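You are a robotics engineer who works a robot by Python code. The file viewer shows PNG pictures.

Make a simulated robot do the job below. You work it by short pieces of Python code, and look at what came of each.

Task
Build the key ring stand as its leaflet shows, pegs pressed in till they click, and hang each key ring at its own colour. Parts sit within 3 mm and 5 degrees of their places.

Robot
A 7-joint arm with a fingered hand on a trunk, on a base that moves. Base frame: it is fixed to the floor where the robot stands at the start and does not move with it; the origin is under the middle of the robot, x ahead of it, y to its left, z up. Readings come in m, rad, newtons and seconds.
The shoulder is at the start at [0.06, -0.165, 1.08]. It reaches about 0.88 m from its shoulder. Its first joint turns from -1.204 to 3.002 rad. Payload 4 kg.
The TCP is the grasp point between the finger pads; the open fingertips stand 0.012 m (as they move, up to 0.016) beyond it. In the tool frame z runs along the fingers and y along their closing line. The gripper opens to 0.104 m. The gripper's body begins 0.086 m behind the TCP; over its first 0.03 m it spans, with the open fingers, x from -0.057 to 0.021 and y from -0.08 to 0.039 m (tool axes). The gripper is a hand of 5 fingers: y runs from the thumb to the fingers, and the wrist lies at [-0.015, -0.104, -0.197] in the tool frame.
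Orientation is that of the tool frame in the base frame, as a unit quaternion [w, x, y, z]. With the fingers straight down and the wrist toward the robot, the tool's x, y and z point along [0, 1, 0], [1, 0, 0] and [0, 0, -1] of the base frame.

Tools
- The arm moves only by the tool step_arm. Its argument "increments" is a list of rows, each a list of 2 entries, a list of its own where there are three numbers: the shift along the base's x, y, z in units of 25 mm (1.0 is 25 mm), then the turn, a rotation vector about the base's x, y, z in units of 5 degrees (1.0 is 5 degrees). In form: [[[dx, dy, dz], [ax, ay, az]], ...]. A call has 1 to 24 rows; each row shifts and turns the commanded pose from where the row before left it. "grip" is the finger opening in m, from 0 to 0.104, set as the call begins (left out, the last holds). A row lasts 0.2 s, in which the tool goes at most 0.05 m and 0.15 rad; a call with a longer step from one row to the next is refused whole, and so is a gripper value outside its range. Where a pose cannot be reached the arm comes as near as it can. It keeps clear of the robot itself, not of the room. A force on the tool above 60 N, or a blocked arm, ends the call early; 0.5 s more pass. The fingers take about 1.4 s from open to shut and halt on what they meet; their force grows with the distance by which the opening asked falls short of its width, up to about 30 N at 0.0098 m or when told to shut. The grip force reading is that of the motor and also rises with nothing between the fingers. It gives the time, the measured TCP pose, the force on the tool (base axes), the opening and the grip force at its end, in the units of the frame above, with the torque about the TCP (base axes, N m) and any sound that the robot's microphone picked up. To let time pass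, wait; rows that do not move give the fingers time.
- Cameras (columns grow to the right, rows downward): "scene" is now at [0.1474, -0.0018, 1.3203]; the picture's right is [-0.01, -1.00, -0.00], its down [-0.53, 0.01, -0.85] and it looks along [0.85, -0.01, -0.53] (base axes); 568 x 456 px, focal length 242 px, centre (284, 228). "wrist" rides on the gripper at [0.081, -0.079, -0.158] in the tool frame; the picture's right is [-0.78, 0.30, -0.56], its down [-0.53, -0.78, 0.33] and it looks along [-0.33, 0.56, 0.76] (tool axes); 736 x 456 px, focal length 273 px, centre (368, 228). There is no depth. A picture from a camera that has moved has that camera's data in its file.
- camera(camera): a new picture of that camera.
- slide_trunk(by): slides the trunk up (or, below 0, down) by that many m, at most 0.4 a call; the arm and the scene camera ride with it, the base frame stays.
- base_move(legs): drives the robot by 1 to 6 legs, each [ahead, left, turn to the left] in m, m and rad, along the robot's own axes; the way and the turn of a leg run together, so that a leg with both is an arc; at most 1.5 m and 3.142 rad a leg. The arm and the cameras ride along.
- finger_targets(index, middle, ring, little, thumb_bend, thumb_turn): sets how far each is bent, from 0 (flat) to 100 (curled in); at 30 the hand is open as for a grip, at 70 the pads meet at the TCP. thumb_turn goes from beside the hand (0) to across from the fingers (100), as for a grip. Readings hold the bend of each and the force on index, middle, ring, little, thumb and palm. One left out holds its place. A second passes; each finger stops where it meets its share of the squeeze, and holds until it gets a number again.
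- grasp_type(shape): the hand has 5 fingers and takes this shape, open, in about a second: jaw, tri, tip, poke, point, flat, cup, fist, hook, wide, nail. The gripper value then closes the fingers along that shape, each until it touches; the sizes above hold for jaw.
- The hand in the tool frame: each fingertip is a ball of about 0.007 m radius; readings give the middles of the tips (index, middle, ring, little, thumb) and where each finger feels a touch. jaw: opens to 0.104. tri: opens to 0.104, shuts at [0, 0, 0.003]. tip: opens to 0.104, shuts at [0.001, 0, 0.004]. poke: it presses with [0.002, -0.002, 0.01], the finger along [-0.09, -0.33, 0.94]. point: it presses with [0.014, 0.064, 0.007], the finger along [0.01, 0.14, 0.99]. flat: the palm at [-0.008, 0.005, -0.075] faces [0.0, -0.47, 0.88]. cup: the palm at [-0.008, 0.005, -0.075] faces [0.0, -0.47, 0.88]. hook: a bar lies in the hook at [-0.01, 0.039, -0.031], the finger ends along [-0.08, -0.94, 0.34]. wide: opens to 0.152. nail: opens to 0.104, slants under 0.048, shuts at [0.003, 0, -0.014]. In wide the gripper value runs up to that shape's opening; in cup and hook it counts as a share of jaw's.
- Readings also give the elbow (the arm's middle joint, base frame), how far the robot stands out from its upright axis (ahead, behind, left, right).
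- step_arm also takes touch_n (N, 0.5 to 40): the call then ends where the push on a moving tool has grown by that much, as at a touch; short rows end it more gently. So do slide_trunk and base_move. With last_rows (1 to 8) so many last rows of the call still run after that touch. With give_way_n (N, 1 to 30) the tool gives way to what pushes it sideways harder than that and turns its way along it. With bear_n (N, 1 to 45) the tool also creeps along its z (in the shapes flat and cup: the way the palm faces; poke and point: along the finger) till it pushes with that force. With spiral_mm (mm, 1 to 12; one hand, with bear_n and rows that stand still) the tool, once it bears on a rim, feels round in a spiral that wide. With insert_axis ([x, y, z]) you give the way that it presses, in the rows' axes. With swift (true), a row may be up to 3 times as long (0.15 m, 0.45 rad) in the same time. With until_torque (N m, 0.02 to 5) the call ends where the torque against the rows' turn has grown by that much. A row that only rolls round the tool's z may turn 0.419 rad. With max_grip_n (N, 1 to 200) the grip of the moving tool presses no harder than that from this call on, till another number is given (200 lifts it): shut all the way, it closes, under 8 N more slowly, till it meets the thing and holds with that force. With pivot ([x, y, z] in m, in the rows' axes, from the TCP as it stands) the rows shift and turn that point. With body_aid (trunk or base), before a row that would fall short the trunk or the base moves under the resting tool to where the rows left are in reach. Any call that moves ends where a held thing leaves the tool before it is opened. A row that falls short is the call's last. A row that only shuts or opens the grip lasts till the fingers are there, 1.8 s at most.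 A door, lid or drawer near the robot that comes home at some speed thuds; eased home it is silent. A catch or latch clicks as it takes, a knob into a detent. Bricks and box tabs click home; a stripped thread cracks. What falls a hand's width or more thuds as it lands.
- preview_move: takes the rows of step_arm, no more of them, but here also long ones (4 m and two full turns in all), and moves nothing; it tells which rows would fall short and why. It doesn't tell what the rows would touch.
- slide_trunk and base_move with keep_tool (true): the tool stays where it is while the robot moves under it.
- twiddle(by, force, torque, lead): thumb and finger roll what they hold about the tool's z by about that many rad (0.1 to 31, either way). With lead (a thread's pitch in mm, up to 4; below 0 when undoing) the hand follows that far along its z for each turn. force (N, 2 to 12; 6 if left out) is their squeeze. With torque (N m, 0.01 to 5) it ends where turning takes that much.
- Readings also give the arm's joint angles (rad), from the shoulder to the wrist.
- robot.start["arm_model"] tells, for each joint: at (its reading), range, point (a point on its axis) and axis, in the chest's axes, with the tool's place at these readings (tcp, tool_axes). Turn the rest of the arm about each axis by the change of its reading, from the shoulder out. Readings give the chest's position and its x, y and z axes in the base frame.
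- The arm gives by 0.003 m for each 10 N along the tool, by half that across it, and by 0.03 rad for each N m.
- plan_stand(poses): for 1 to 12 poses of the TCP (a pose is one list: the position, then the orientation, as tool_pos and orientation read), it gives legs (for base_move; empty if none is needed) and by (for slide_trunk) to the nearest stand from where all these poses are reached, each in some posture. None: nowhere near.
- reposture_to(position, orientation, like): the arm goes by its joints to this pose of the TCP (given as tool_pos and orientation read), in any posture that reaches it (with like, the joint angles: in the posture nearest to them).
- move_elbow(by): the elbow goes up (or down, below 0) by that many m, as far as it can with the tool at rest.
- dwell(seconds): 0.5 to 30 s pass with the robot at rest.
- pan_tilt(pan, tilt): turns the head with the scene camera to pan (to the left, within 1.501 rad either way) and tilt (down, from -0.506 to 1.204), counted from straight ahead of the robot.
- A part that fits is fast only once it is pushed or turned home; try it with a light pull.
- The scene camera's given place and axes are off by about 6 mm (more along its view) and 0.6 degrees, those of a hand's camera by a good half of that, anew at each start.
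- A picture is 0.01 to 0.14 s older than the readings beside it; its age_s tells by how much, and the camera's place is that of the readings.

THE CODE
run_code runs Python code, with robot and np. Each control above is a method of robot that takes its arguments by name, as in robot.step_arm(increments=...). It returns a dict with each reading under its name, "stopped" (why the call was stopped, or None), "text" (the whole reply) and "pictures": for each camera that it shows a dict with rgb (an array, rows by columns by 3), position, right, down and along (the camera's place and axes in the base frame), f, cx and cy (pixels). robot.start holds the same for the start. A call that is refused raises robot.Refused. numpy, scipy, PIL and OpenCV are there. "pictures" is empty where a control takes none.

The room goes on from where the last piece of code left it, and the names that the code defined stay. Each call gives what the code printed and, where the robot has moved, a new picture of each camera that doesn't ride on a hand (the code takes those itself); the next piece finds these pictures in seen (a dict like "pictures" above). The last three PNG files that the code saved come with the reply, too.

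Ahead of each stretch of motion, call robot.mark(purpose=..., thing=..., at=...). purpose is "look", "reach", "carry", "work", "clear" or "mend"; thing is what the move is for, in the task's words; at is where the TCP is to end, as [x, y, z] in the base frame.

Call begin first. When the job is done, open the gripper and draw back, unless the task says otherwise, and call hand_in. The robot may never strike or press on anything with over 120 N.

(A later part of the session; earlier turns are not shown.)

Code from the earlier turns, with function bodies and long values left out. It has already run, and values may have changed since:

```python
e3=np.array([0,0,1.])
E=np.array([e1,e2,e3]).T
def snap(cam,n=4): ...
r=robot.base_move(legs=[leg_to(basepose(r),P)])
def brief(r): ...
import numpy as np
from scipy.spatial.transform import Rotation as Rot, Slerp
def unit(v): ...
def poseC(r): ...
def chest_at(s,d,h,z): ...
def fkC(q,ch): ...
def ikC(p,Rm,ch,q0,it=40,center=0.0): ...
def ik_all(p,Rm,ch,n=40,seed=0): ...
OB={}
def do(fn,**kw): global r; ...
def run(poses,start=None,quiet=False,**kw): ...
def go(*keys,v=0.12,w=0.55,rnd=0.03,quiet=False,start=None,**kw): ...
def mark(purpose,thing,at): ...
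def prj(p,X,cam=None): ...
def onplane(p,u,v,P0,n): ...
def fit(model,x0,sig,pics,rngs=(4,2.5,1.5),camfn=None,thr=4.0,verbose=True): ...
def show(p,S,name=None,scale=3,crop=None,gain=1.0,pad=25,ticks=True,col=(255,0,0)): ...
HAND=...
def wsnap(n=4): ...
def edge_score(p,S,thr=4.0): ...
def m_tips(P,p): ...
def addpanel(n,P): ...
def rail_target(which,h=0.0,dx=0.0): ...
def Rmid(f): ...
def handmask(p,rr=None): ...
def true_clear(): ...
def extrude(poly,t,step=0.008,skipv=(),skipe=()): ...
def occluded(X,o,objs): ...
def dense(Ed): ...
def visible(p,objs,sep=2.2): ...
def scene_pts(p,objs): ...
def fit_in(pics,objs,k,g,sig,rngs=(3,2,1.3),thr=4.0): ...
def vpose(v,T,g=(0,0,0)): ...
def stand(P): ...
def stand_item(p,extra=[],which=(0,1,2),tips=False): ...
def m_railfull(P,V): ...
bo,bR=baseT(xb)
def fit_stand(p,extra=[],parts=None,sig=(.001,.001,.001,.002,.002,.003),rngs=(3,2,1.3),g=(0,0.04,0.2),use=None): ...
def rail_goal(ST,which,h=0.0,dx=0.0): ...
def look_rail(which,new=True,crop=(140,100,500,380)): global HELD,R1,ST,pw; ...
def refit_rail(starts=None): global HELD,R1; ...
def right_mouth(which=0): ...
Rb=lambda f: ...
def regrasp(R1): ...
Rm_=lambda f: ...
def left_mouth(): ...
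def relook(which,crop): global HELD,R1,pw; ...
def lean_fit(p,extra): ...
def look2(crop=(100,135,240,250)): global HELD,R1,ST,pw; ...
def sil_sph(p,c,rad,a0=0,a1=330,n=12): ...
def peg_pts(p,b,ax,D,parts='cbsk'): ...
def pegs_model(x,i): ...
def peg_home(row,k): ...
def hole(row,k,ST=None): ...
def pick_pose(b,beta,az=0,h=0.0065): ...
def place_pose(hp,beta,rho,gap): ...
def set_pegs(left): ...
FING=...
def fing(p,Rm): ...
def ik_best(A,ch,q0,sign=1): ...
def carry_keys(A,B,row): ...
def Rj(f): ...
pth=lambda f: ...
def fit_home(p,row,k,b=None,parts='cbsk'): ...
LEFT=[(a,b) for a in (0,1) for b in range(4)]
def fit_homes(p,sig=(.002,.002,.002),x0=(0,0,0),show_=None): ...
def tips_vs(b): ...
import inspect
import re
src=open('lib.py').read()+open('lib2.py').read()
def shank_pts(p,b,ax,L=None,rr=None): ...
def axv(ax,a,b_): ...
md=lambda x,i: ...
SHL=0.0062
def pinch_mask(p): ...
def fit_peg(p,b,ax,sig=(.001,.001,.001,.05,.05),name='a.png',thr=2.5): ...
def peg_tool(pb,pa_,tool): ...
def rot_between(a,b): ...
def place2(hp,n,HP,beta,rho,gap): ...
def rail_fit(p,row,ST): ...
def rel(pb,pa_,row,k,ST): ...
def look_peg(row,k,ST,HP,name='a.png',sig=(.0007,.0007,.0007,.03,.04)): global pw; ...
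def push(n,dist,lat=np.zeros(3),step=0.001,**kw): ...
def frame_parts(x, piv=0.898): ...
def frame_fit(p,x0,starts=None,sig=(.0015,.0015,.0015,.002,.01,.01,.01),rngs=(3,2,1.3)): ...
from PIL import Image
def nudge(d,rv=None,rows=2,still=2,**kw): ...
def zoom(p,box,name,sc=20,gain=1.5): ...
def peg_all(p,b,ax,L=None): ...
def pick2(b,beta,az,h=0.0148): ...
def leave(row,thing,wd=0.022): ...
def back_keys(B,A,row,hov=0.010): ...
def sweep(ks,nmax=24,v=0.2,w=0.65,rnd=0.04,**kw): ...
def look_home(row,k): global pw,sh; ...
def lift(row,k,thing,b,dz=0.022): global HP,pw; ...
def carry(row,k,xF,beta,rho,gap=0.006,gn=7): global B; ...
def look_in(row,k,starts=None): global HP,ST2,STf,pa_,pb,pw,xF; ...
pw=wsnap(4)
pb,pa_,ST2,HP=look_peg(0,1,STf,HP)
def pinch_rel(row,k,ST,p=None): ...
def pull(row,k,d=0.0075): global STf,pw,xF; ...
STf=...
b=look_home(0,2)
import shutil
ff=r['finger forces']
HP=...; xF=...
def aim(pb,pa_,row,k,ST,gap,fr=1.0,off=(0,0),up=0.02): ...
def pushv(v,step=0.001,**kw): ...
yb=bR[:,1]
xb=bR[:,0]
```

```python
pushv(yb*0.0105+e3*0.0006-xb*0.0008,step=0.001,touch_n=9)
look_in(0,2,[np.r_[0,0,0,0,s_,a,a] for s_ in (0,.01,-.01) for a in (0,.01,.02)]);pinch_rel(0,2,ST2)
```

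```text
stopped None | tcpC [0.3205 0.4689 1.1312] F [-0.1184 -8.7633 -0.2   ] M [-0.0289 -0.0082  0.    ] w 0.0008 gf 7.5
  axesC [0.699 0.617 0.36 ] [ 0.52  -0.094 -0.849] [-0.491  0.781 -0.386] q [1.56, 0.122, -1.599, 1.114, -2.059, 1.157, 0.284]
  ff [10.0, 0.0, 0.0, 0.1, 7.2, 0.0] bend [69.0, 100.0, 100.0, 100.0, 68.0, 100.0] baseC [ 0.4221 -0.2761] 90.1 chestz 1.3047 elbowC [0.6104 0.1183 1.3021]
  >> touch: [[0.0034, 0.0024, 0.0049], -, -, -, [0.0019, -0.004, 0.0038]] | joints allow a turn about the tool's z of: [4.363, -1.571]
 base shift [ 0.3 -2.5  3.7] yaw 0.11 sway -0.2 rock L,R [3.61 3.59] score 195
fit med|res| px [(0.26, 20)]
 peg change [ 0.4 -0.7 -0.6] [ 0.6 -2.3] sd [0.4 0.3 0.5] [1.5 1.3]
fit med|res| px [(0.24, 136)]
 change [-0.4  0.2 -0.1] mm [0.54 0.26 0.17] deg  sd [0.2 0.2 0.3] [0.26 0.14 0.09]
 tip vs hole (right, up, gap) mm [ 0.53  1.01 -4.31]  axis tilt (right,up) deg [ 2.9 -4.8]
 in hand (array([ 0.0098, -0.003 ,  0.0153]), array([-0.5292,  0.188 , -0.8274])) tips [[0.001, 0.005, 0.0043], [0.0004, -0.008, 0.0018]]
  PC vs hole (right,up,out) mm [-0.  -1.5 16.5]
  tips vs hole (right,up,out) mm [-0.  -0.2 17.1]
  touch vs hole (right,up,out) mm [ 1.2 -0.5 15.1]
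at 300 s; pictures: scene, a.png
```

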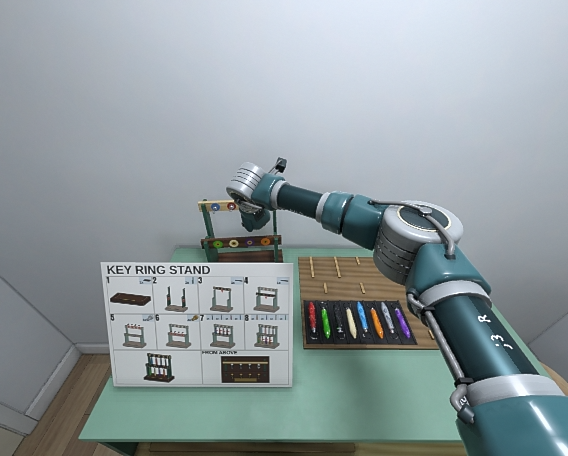

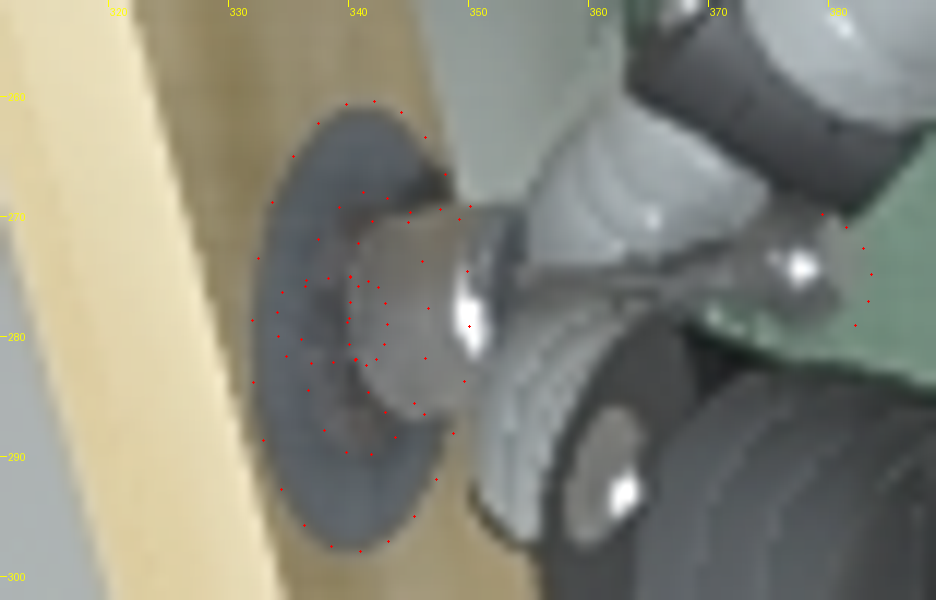

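```python
nudge(-xb*0.0014+e3*0.0015+yb*0.0012,rows=4,still=1)
look_in(0,2,[np.r_[0,0,0,0,s_,a,a] for s_ in (0,.01,-.01) for a in (0,-.01,.01)]);pinch_rel(0,2,ST2)
```

```text
stopped None | tcpC [0.3178 0.4694 1.1317] F [ 0.5134 -8.7924 -1.7   ] M [-0.0824 -0.0025  0.    ] w 0.0008 gf 7.0
  axesC [0.697 0.621 0.358] [ 0.519 -0.094 -0.849] [-0.494  0.778 -0.388] q [1.562, 0.115, -1.597, 1.105, -2.056, 1.159, 0.281]
  ff [10.3, 0.0, 0.0, 0.0, 6.6, 0.0] bend [69.0, 100.0, 100.0, 100.0, 68.0, 100.0] baseC [ 0.4221 -0.276 ] 90.1 chestz 1.3046 elbowC [0.6069 0.1191 1.2971]
  >> touch: [[0.0026, 0.0028, 0.0052], -, -, -, [0.0032, -0.0028, 0.0026]] | joints allow a turn about the tool's z of: [4.363, -1.571] | heard: snap
 base shift [-0.3 -3.8  3.3] yaw 0.14 sway -0.24 rock L,R [3.55 3.55] score 182
fit med|res| px [(0.5, 19)]
 peg change [ 0.1 -0.  -0.3] [0.8 0.9] sd [0.4 0.3 0.6] [1.5 1.2]
fit med|res| px [(0.18, 129)]
 change [-0.4  0.   0.1] mm [0.24 0.16 0.1 ] deg  sd [0.1 0.2 0.3] [0.25 0.14 0.09]
 tip vs hole (right, up, gap) mm [-1.29  1.14 -6.87]  axis tilt (right,up) deg [ 3.2 -3.6]
 in hand (array([ 0.0098, -0.0027,  0.0153]), array([-0.5194,  0.172 , -0.8371])) tips [[0.001, 0.005, 0.0043], [0.0014, -0.0089, 0.0022]]
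  PC vs hole (right,up,out) mm [-1.9 -1.  14. ]
  tips vs hole (right,up,out) mm [-1.8  0.9 14.1]
  touch vs hole (right,up,out) mm [ 0.2 -0.3 12.8]
at 301 s; pictures: scene, a.png
```

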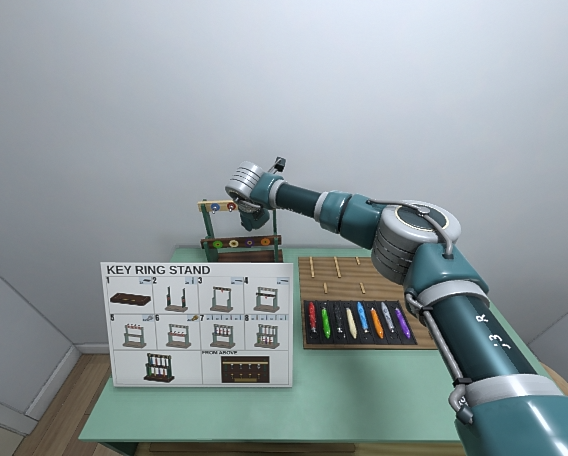

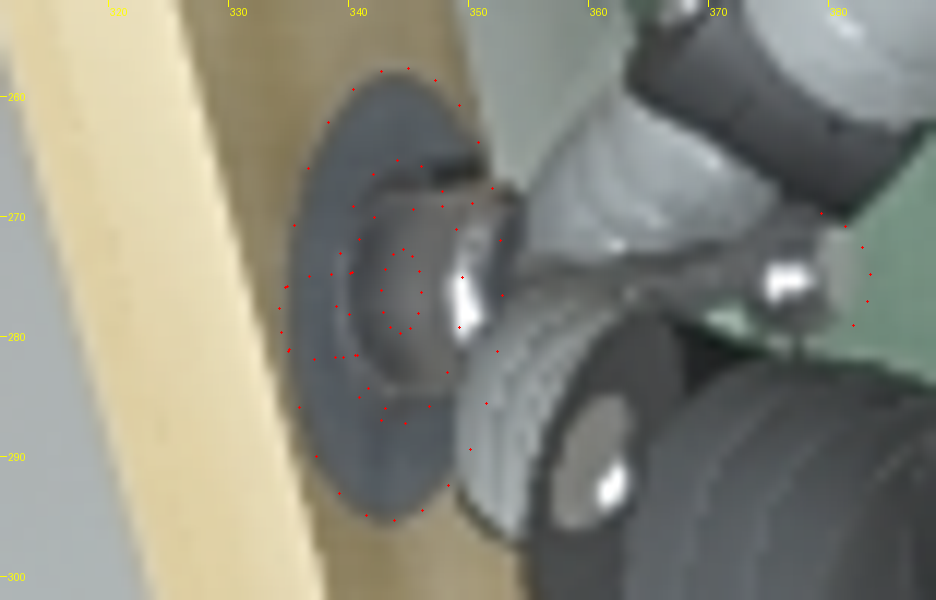

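```python
def pull(row,k,v):
    global pw,xF,STf
    nudge(v,rows=6,still=1)
    pw=wsnap(4);zoom(pw,(322,255,392,300),'b.png',13)
    xF,STf=frame_fit(pw,np.r_[xF[:5],0,0],[np.r_[0,0,0,0,0,a,b_] for a,b_ in ((0,0),(.015,.015),(0,0.035),(0.035,0),(.035,.035),(-.012,-.012))]);pinch_rel(row,k,STf)
pull(0,2,-yb*0.0185-e3*0.002+xb*0.0005)
```

```text
stopped None | tcpC [0.3209 0.4554 1.1326] F [ 0.4703  1.2763 -0.7   ] M [ 0.0261  0.0178 -0.02  ] w 0.0 gf 7.0
  axesC [0.7   0.616 0.362] [ 0.52  -0.091 -0.85 ] [-0.49   0.783 -0.384] q [1.567, 0.155, -1.604, 1.21, -2.082, 1.185, 0.349]
  ff [5.4, 0.0, 0.1, 0.1, 5.2, 0.1] bend [70.0, 100.0, 100.0, 100.0, 68.0, 100.0] baseC [ 0.4221 -0.2759] 90.1 chestz 1.3053 elbowC [0.6188 0.1208 1.3036]
  >> touch: [[0.0044, 0.0009, 0.0027], -, -, -, [0.0039, -0.0029, 0.0015]] | joints allow a turn about the tool's z of: [4.538, -1.571]
 base shift [ 0.7 -4.4  2.9] yaw 0.07 sway 0.23 rock L,R [0.53 0.95] score 139
  PC vs hole (right,up,out) mm [-3.6 -1.4 15.9]
  tips vs hole (right,up,out) mm [-2.8  1.1 15.7]
  touch vs hole (right,up,out) mm [-0.4  1.2 15.4]
at 303 s; pictures: scene, b.png
```

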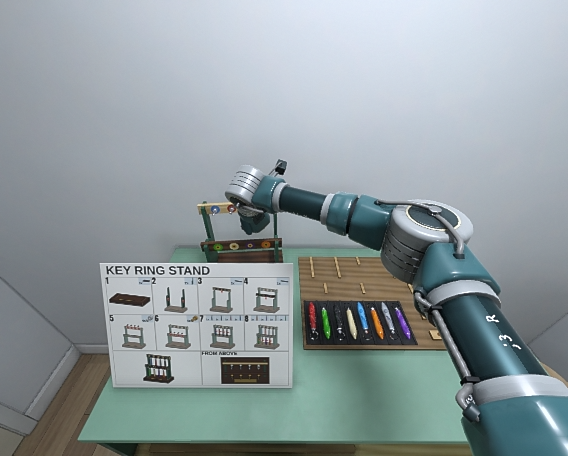

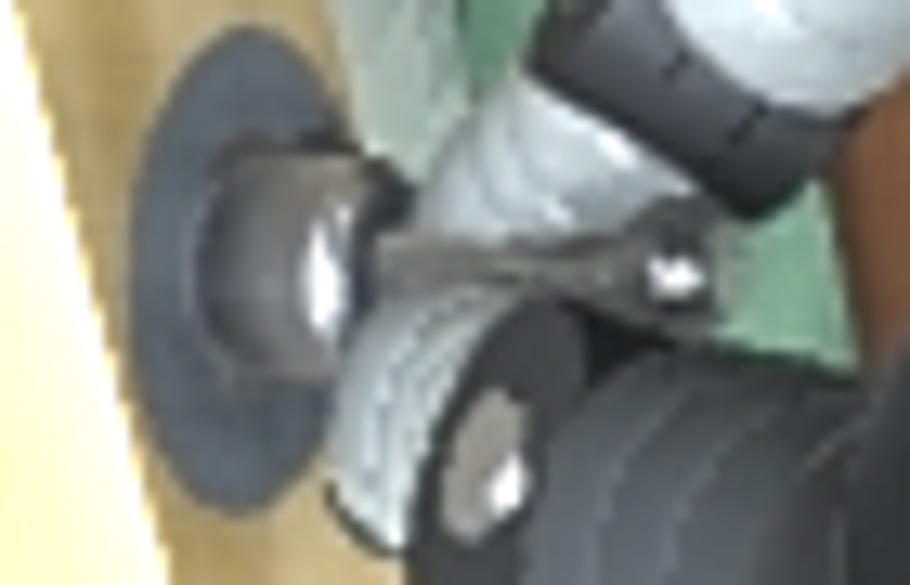

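```python
leave(0,'silver peg')
p1=wsnap(4)
ALLST=[np.r_[0,0,0,0,s_,a,b_] for s_ in (0,.015,-.015) for a,b_ in ((0,0),(.02,.02),(0,0.04),(0.04,0),(.04,.04),(.02,.04),(.04,.02))]
xF,STf=frame_fit(p1,np.r_[0.0005,-.003,.0015,0,0,0,0],ALLST)
show(p1,scene_pts(p1,STf),'b.png',scale=2.2,crop=(180,40,560,456))
A=pick2(peg_home(0,3)+[-0.002,0.0006,0.001],35,70)
mark('reach','silver peg',A[0])
set_pegs([a for a in LEFT if a!=(0,3)])
ps=sweep(back_keys(poseC(r),A,0));run(ps)
b=look_home(0,3)
```

```text
stopped None | tcpC [0.3412 0.4346 1.1445] F [0.1924 0.0545 0.8   ] M [ 0.0123 -0.0069 -0.01  ] w 0.0238 gf 0.0
  axesC [0.7   0.616 0.362] [ 0.52  -0.092 -0.849] [-0.49   0.782 -0.385] q [1.588, 0.243, -1.597, 1.354, -2.084, 1.227, 0.394]
  ff [0.0, 0.0, 0.1, 0.0, 0.0, 0.0] bend [61.0, 93.0, 95.0, 96.0, 61.0, 100.0] baseC [ 0.4221 -0.276 ] 90.1 chestz 1.3063 elbowC [0.6472 0.1174 1.3078]
  >> joints allow a turn about the tool's z of: [5.061, -1.571]
 base shift [-0.2 -2.6  0.4] yaw -0.06 sway 0.07 rock L,R [0.19 0.17] score 234
check: n 24 arm (0.111, 'leaflet', 0) hand (0.05, 'peg12', 23) ikerr 0.0 jmargin 0.67 q end [ 0.83  1.27 -1.32  0.85 -0.27  0.89  0.65] elbow [ 0.908 -0.124  1.229]
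stopped None | tcpC [0.9855 0.2609 0.9247] F [-0.314   0.7425 -0.5   ] M [-0.0138 -0.0247 -0.04  ] w 0.0237 gf 0.0
  axesC [-0.399 -0.723 -0.564] [-0.908  0.398  0.132] [ 0.129  0.565 -0.815] q [0.843, 1.274, -1.339, 0.86, -0.257, 0.89, 0.642]
  ff [0.0, 0.0, 0.0, 0.1, 0.1, 0.1] bend [61.0, 93.0, 95.0, 96.0, 61.0, 100.0] baseC [ 0.4221 -0.276 ] 90.1 chestz 1.3053 elbowC [ 0.9077 -0.1254  1.2307]
  >> joints allow a turn about the tool's z of: [1.047, -3.665]
 pegs shift [-1.8  1.3  2.5] sd [0.1 0.1 0.1] score 104 of 170
 tips (along closing, across, height) mm [[19.7, 0.0, 24.9], [-17.8, 0.8, 21.5]]
at 310 s; pictures: scene, b.png, a.png
```

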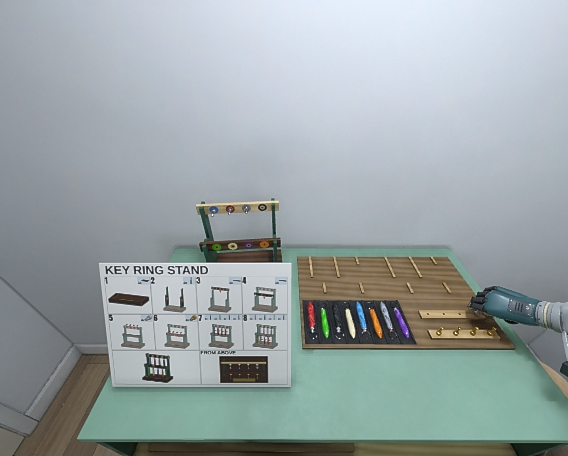

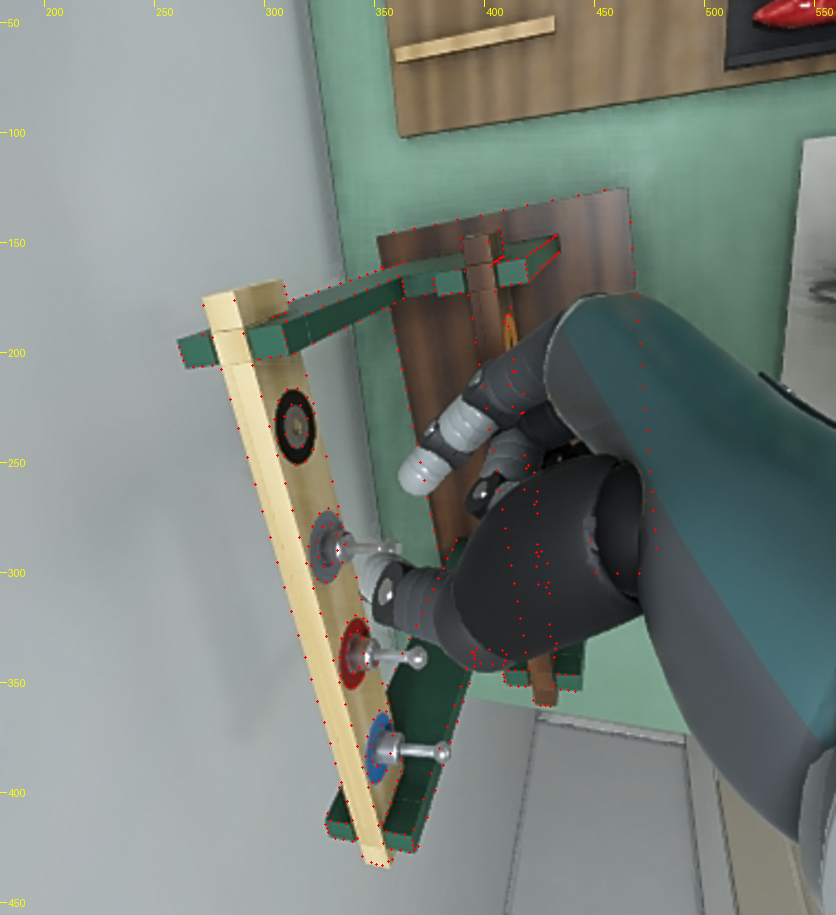

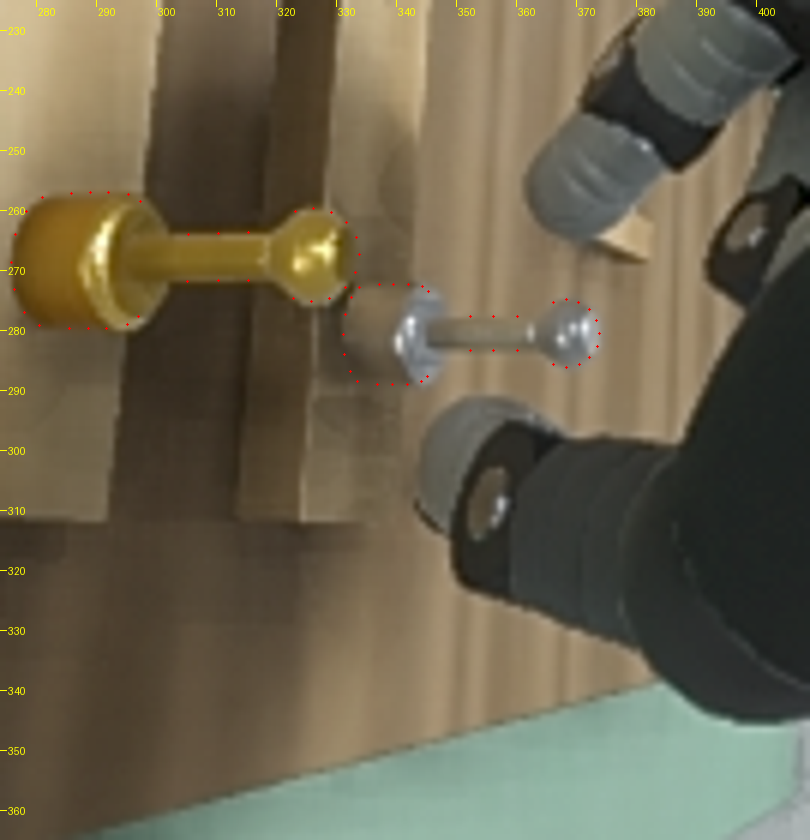

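```python
def take(row,k,thing,b,beta,az,h=0.0153):
    go(pick2(b,beta,az,h),start=pw['tool'],v=0.025,w=0.3,rnd=0.003,quiet=True)
    b=look_home(row,k);d_=pick2(b,beta,az,h)[0]-pw['tool'][0];print(' residual',(d_*1000).round(1))
    if np.linalg.norm(d_)>0.004: return b,False
    nudge(d_*0.8,rows=1,still=5,grip=0,max_grip_n=6)
    b=look_home(row,k);shutil.copy('a.png','b.png');ff=r['finger forces']
    return b,min(ff[0],ff[4])>1.2
b,ok=take(0,3,'silver peg',b,35,70)
if ok: lift(0,3,'silver peg',b)
```

```text
pegs shift [-1.6  0.7  1. ] sd [0.1 0.1 0.1] score 108 of 170
 tips (along closing, across, height) mm [[18.2, -1.1, 17.8], [-19.3, -0.3, 14.7]]
 residual [-0.6 -0.  -0.7]
stopped None | tcpC [0.9867 0.2608 0.9177] F [-0.9458  0.7716  1.5   ] M [0.0138 0.0247 0.02  ] w 0.0 gf 3.1
  axesC [-0.401 -0.721 -0.565] [-0.905  0.407  0.123] [ 0.141  0.561 -0.816] q [0.833, 1.262, -1.335, 0.848, -0.253, 0.878, 0.634]
  ff [5.6, 0.1, 0.0, 0.0, 4.2, 0.1] bend [68.0, 98.0, 99.0, 100.0, 68.0, 100.0] baseC [ 0.4221 -0.276 ] 90.1 chestz 1.3039 elbowC [ 0.9029 -0.1225  1.2265]
  >> mean force: [-0.51, -0.06, 0.77] | touch: [[0.0007, -0.0009, 0.0044], -, -, -, [-0.0012, -0.0047, 0.004]] | joints allow a turn about the tool's z of: [1.222, -3.665]
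 pegs shift [-0.7  1.4  1.5] sd [0.1 0.1 0.1] score 90 of 170
 tips (along closing, across, height) mm [[4.0, 0.9, 15.8], [-9.6, 0.5, 16.0]]
stopped None | tcpC [0.988  0.2623 0.9377] F [ 0.0671 -0.6046 -0.7   ] M [0.0276 0.0494 0.    ] w 0.0 gf 3.2
  axesC [-0.4   -0.723 -0.564] [-0.906  0.405  0.123] [ 0.139  0.56  -0.817] q [0.871, 1.302, -1.339, 0.899, -0.295, 0.874, 0.688]
  ff [4.2, 0.1, 0.0, 0.0, 4.0, 0.1] bend [68.0, 98.0, 99.0, 100.0, 68.0, 100.0] baseC [ 0.4221 -0.276 ] 90.0 chestz 1.304 elbowC [ 0.9118 -0.1322  1.2381]
  >> touch: [[0.0003, -0.0013, 0.0052], -, -, -, [0.0006, -0.0049, 0.0034]] | joints allow a turn about the tool's z of: [1.047, -3.665]
fit med|res| px [(0.16, 23)]
 peg change [ 0.8  0.1 -0.1] [0.4 1. ] sd [0.1 0.7 0.4] [1.5 0.9]
 in hand (array([ 0.0092, -0.0042,  0.0172]), array([-0.5592,  0.1061, -0.8222])) tips [[0.0017, 0.0024, 0.0039], [0.0003, -0.011, 0.0026]]
at 316 s; pictures: scene, b.png, a.png
```

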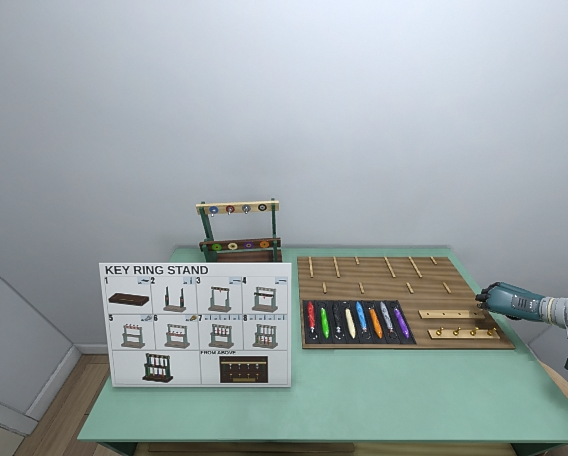

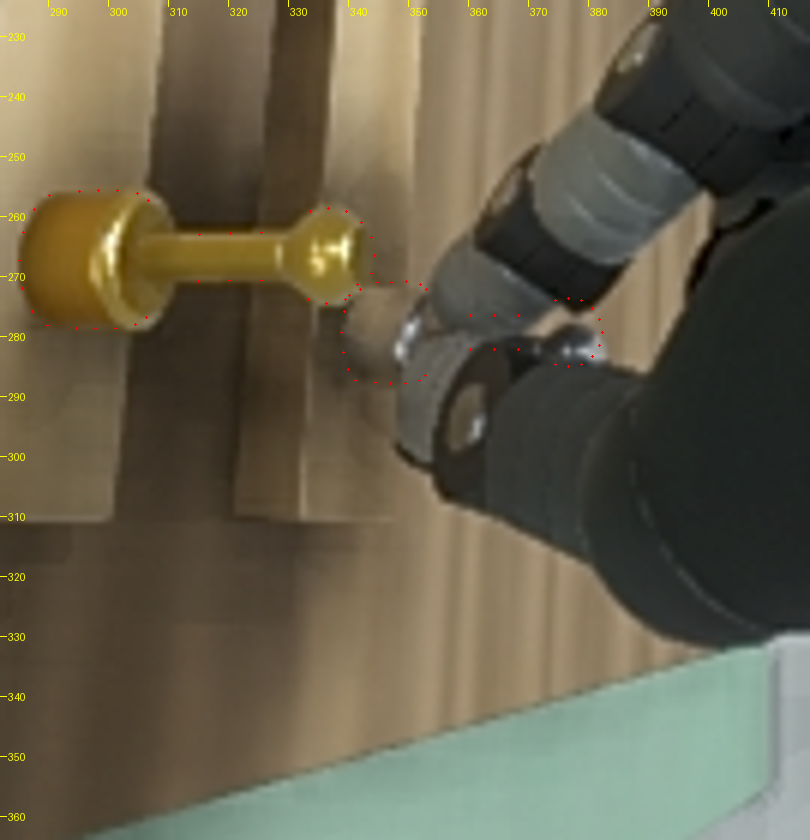

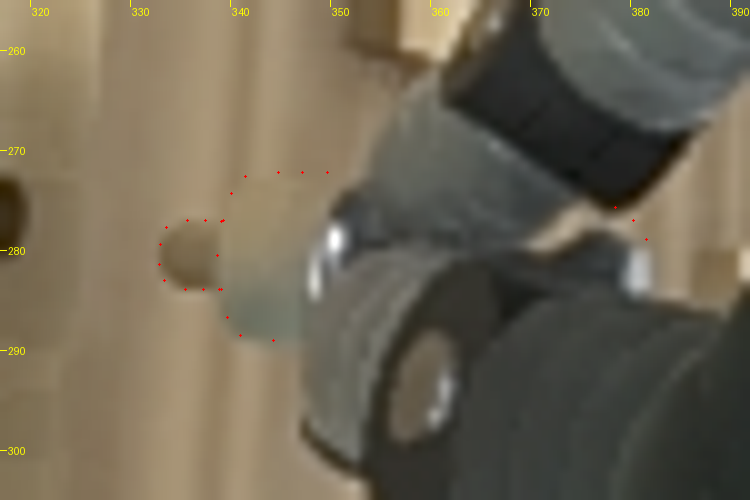

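```python
_fit_peg1=fit_peg
def fit_peg(p,b,ax,sig=(.001,.001,.001,.05,.05),thr=2.5):
    q=dict(p);q['mask']=pinch_mask(p)
    u=unit(np.cross(ax,p['tool'][1][:,1]));v=np.cross(ax,u)
    pa=lambda x:(b+x[:3],unit(ax+x[3]*u+x[4]*v))
    md=lambda x,i:peg_all(q,*pa(x));best=None
    for t in (0,-.05,.05,-.1,.1):
      for dy in (0,-.001,.001):
        x,sd=fit(md,np.r_[v*dy,0,t],sig,[q],rngs=(2.0,1.5,1.2),thr=thr,verbose=False);s_=edge_score(q,md(x,0),thr)-abs(t)*6-abs(dy)*300
        if best is None or s_>best[0]: best=(s_,x,sd)
    s_,x,sd=best
    print(' peg change',(x[:3]*1000).round(1),np.degrees(x[3:]).round(1),'score',round(s_,1))
    S=md(x,0);uv=prj(q,S[:,:3]).round().astype(int);S=S[q['mask'][uv[:,1],uv[:,0]]==0]
    return pa(x),S
(pb,pa_),S=fit_peg(pw,pw['tool'][0]+pw['tool'][1]@HP[0],pw['tool'][1]@HP[1],sig=(.0008,.0008,.0008,.03,.05))
HP=peg_tool(pb,pa_,pw['tool']);print(HP);c=prj(pw,pb)[0]
show(pw,S,'b.png',scale=10,crop=(int(c[0]-25),int(c[1]-25),int(c[0]+50),int(c[1]+25)),gain=1.4)
HP=(HP[0],unit(HP[1]+[0,0.03,0]))
xF=np.r_[0.0003,-0.0026,0.0008,0,0,0.003,0.003]
ps=carry(0,3,xF,35,30);run(ps,max_grip_n=7)
look_in(0,3);pinch_rel(0,3,ST2)
```

```text
peg change [ 0.   0.1 -0. ] [0.4 0.2] score 17.4
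(array([ 0.0091, -0.0042,  0.0172]), array([-0.5539,  0.1024, -0.8262]))
check: n 24 arm (0.099, 'leaflet', 23) hand (0.068, 'peg12', 0) ikerr 0.0 jmargin 0.69 q end [ 1.57  0.28 -1.61  1.33 -2.09  1.18  0.35] elbow [0.669 0.115 1.302]
stopped None | tcpC [0.3669 0.4444 1.1304] F [ 0.659  -0.1253 -0.4   ] M [-0.0289 -0.0082  0.01  ] w 0.0 gf 2.8
  axesC [0.696 0.616 0.369] [ 0.528 -0.09  -0.845] [-0.488  0.782 -0.387] q [1.555, 0.297, -1.597, 1.363, -2.107, 1.196, 0.358]
  ff [3.7, 0.1, 0.0, 0.0, 3.7, 0.0] bend [68.0, 98.0, 99.0, 100.0, 68.0, 100.0] baseC [ 0.4221 -0.276 ] 90.0 chestz 1.3082 elbowC [0.6691 0.1131 1.3011]
  >> touch: [[0.0004, -0.0011, 0.005], -, -, -, [-0.0007, -0.0034, 0.0035]] | joints allow a turn about the tool's z of: [4.712, -1.571]
 base shift [ 1.5 -1.8 -1.3] yaw -0.02 sway -0.48 rock L,R [0.22 0.43] score 209
 peg change [-0.7 -0.5  0.1] [0.4 4.5] score 18.5
fit med|res| px [(0.22, 138)]
 change [-0.3 -0.1  0.1] mm [0.14 0.09 0.09] deg  sd [0.3 0.2 0.3] [0.25 0.17 0.12]
 tip vs hole (right, up, gap) mm [-4.47  1.96 10.45]  axis tilt (right,up) deg [-2.  4.]
 in hand (array([ 0.0084, -0.0046,  0.0172]), array([-0.5503,  0.0546, -0.8332])) tips [[0.0017, 0.0024, 0.0039], [-0.0002, -0.0095, 0.0027]]
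  PC vs hole (right,up,out) mm [-2.9  1.  32.4]
  tips vs hole (right,up,out) mm [-4.1  4.  32.4]
  touch vs hole (right,up,out) mm [-4.4  2.2 32.3]
at 321 s; pictures: scene, b.png, a.png
```

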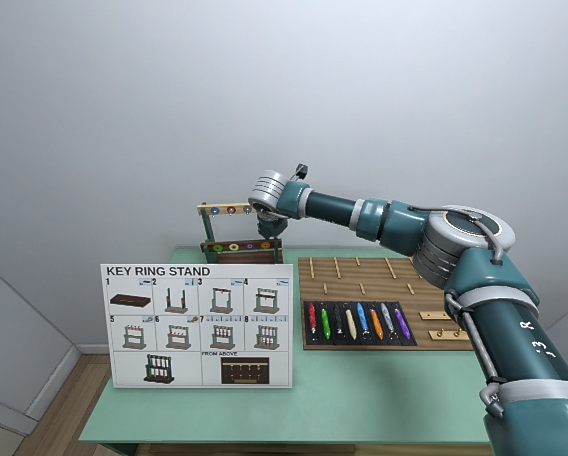

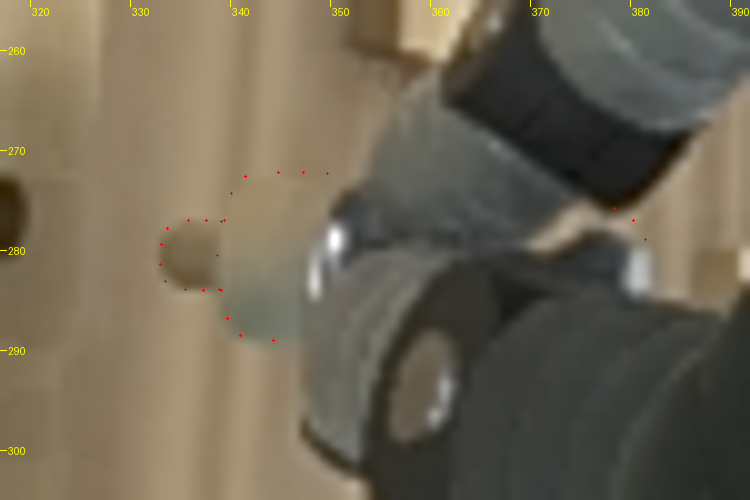

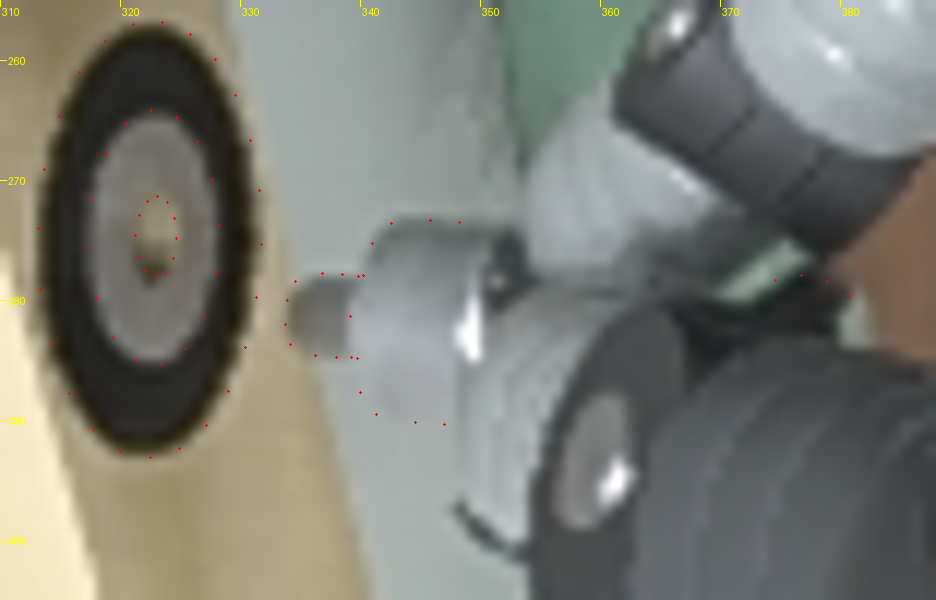

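```python
mark('work','silver peg',hole(0,3)[0]-bR[:,1]*0.004)
go(aim(pb,pa_,0,3,ST2,0.0008,fr=0.7,off=(0.0002,0.0)),start=pw['tool'],v=0.02,w=0.2,rnd=0.002)
look_in(0,3);pinch_rel(0,3,ST2)
```

```text
stopped None | tcpC [0.3729 0.4554 1.1283] F [ 0.3722  0.521  -0.7   ] M [-0.0069 -0.0123 -0.03  ] w 0.0 gf 6.8
  axesC [0.682 0.618 0.392] [ 0.529 -0.046 -0.847] [-0.505  0.785 -0.359] q [1.543, 0.309, -1.604, 1.347, -2.136, 1.141, 0.326]
  ff [0.0, 0.1, 0.0, 0.1, 0.0, 0.1] bend [70.0, 98.0, 99.0, 100.0, 70.0, 100.0] baseC [ 0.4221 -0.276 ] 90.1 chestz 1.3082 elbowC [0.673  0.1105 1.2971]
  >> joints allow a turn about the tool's z of: [4.538, -1.396] | heard: thud
 base shift [ 1.4 -2.9 -1.1] yaw 0.05 sway -0.33 rock L,R [0.44 0.55] score 191
 peg change [ 0.4 -0.5 -1.1] [-0.4 -5.1] score 12.1
fit med|res| px [(0.22, 132)]
 change [-0.2 -0.1  0.3] mm [0.17 0.24 0.16] deg  sd [0.3 0.2 0.3] [0.26 0.17 0.12]
 tip vs hole (right, up, gap) mm [ 0.76 -0.12  0.32]  axis tilt (right,up) deg [ 1.9 -2.7]
 in hand (array([ 0.0079, -0.0034,  0.017 ]), array([-0.5505,  0.1434, -0.8224])) tips [[0.0016, 0.002, 0.004], [-0.0001, -0.0069, 0.0034]]
Traceback (most recent call last):
  File "code147", line 3, in <module>
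    look_in(0,3);pinch_rel(0,3,ST2)
                 ~~~~~~~~~^^^^^^^^^
  File "code130", line 4, in pinch_rel
    if r['touch'][0] is not None and r['touch'][4] is not None: out['touch']=(np.array(r['touch'][0])+np.array(r['touch'][4]))/2
       ~^^^^^^^^^
KeyError: 'touch'
at 324 s; pictures: scene, a.png
```

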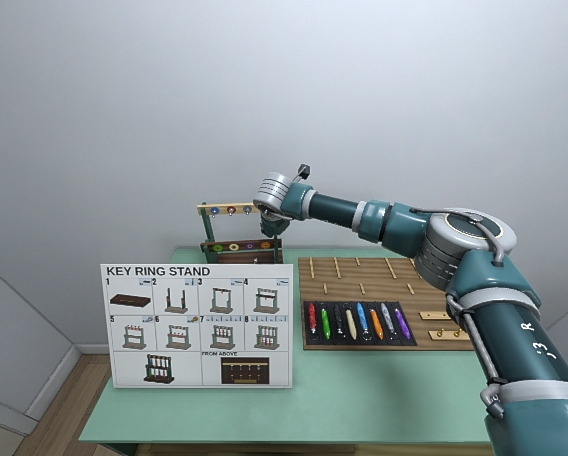

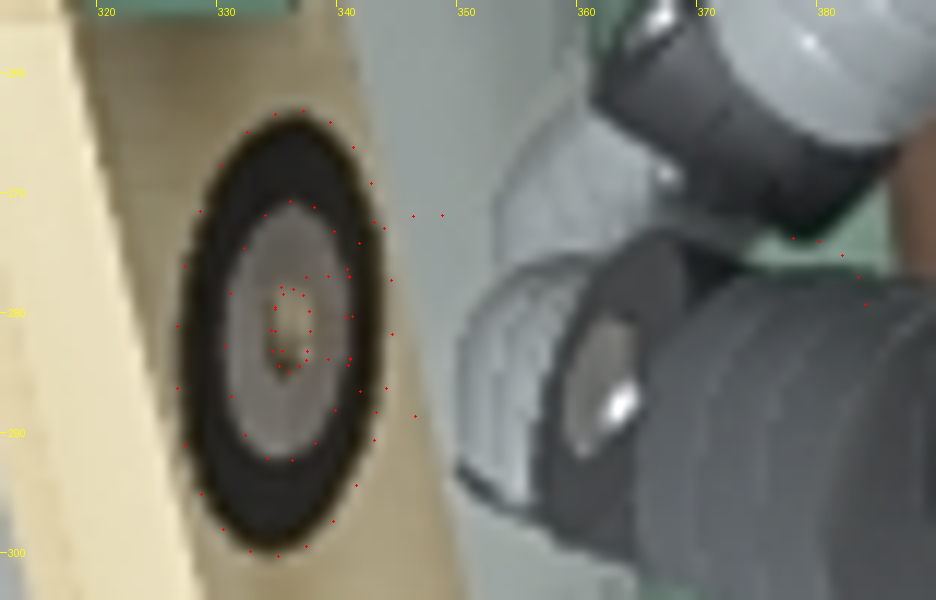

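```python
pw=wsnap(6);ps_=snap('scene',6)
Image.fromarray(np.clip(pw['rgb'].astype(float)*1.2,0,255).astype(np.uint8)).resize((1472,912),Image.BICUBIC).save('a.png')
zoom(ps_,(80,160,520,456),'b.png',3,1.1)
print(r['text'])
```

```text
t: 322.4
tool_pos: [0.7774, -0.0026, 1.1283]
orientation: [-0.565, 0.77, 0.294, 0.039]
ft_force: [0.5, 0.4, -0.7]
moment: [-0.01, -0.01, -0.03]
width: 0.0
grip_force: 6.8
shape: tip
bend: [70.0, 98.0, 99.0, 100.0, 70.0, 100.0]
finger forces: [0.0, 0.1, 0.0, 0.1, 0.0, 0.1]
fingertips: [[0.0016, 0.002, 0.004], [-0.0092, -0.0043, -0.0541], [-0.0242, -0.0054, -0.0619], [-0.0359, -0.0071, -0.0669], [-0.0001, -0.0069, 0.0034]]
joint angles: [1.543, 0.309, -1.604, 1.347, -2.136, 1.141, 0.326]
elbow: [0.9723, -0.4162, 1.2971]
joints allow a turn about the tool's z of: [4.538, -1.396]
trunk travel left (down, up): [-0.8, 0.11]
robot x, y, heading: [0.6256, -0.7198, 1.297]
stands out: [0.749, 0.24, 0.24, 0.319]
chest position: [0.6295, -0.7192, 1.3082]
chest axes: [[0.2714, 0.9625, -0.0034], [-0.9625, 0.2714, 0.0015], [0.0024, 0.0029, 1.0]]
head pan, tilt: [0.0, 0.66]
heard: thud
at 324 s; pictures: a.png, b.png
```

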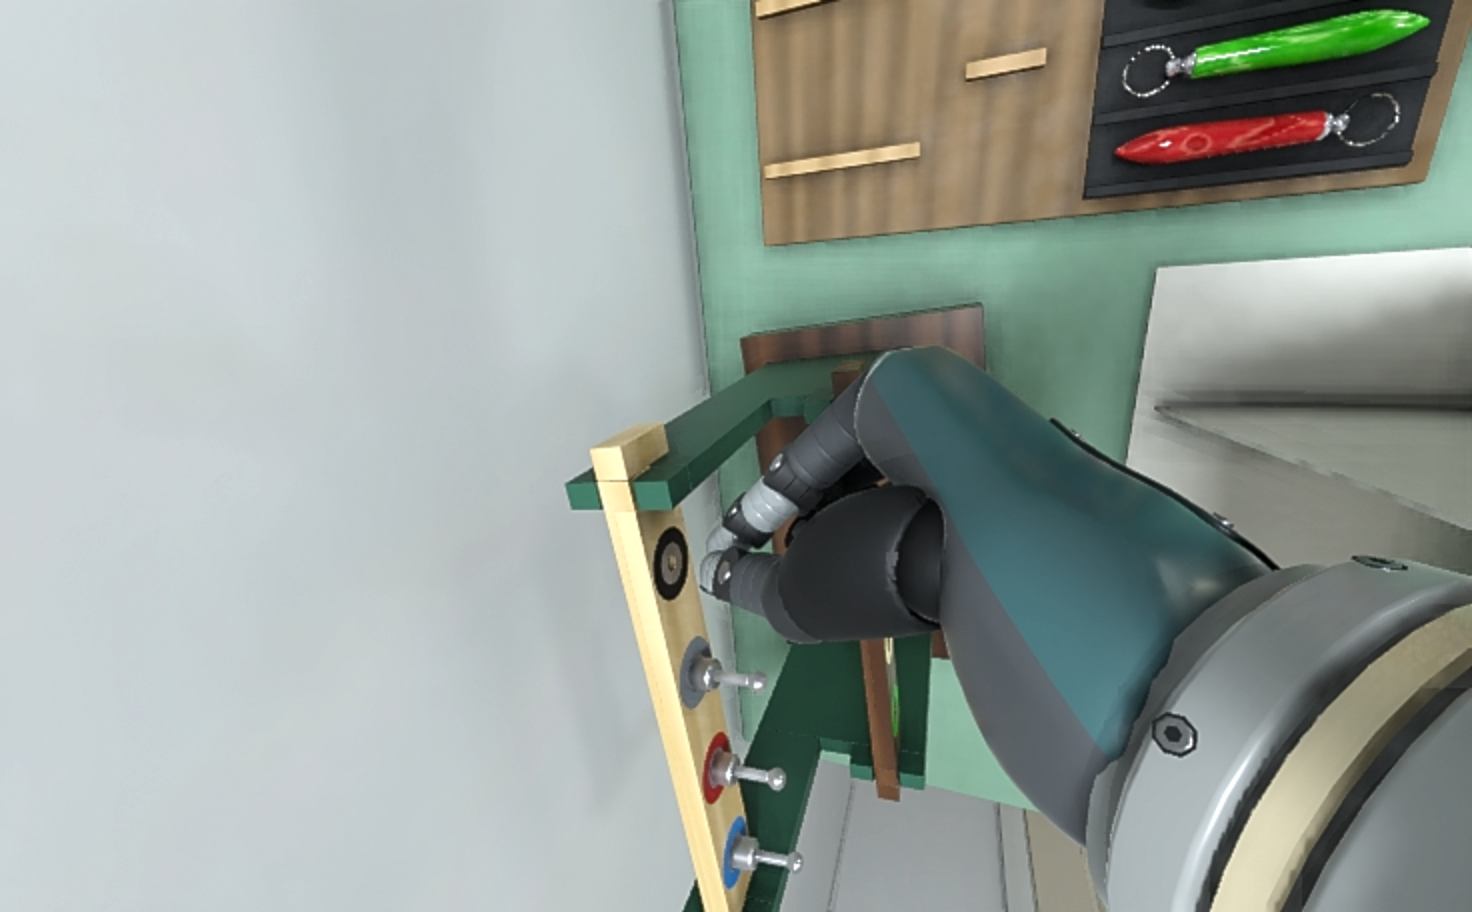

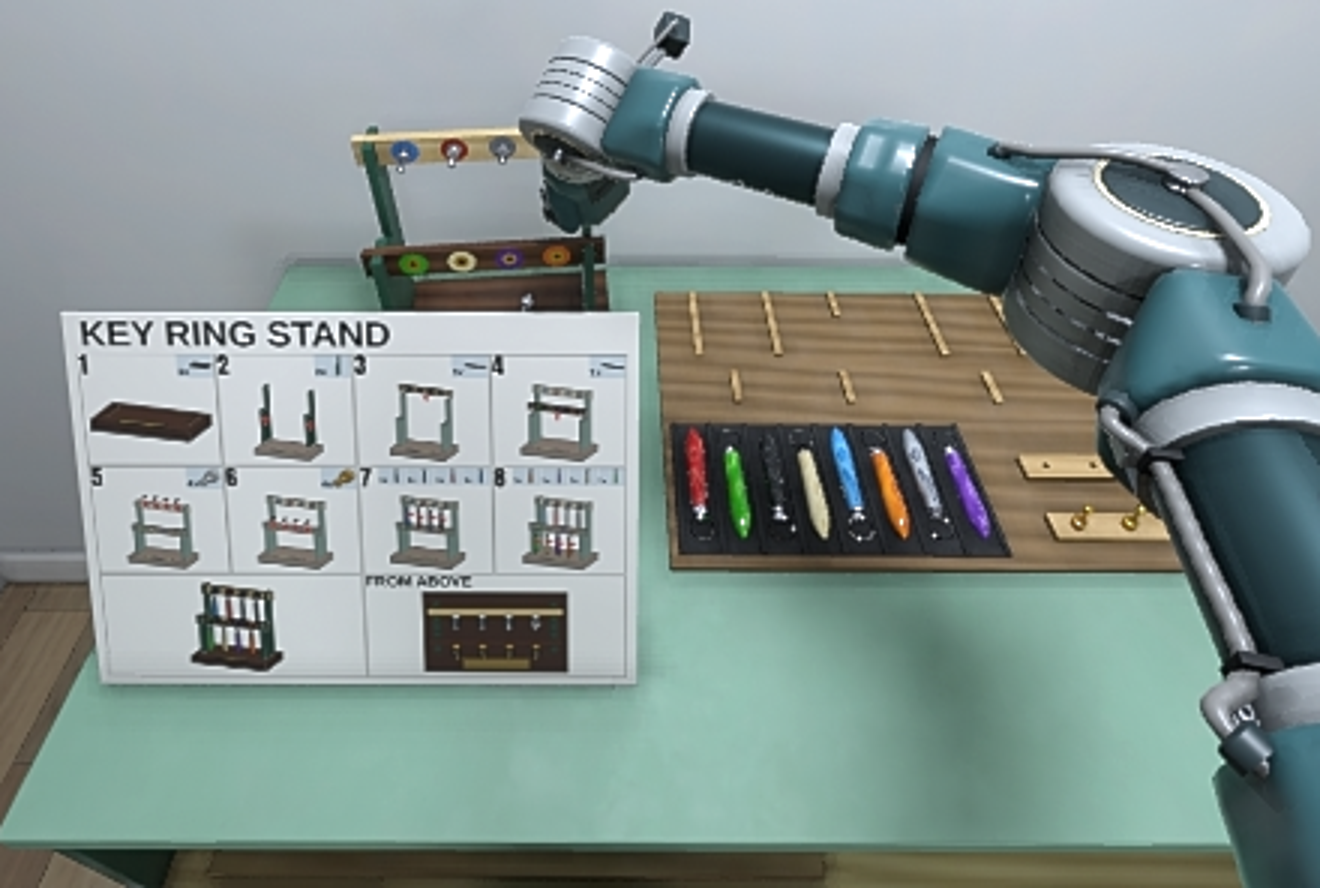

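```python
ps_=snap('scene',12)
show(ps_,scene_pts(ps_,frame_parts(np.zeros(7))),'a.png',scale=12,crop=(225,232,295,275),gain=1.5)
X=onplane(ps_,[(255.7,260.3)],0.917) if True else None
print(X,(np.array(X).reshape(3)-bo)@bR)
for k_,v in OB.items(): print(k_,[np.round(a,3).tolist() for a in v])
print(HAND.round(3).tolist());print(FING.round(3).tolist())
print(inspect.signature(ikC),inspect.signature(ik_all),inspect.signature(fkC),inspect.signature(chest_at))
for nm in ['arm_spheres','ikC','ik_all','fkC','chest_at','sdbox','box','check','margin']:
    m=re.search(r'^def '+nm+r'\(.*?(?=^\S)',src+'\nX',re.S|re.M)
    print(m.group(0) if m else nm+' none')
```

```text
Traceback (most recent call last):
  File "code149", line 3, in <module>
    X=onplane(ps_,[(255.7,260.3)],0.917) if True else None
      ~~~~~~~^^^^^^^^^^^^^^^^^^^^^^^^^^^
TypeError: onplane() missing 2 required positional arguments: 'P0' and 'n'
at 324 s; pictures: a.png
```

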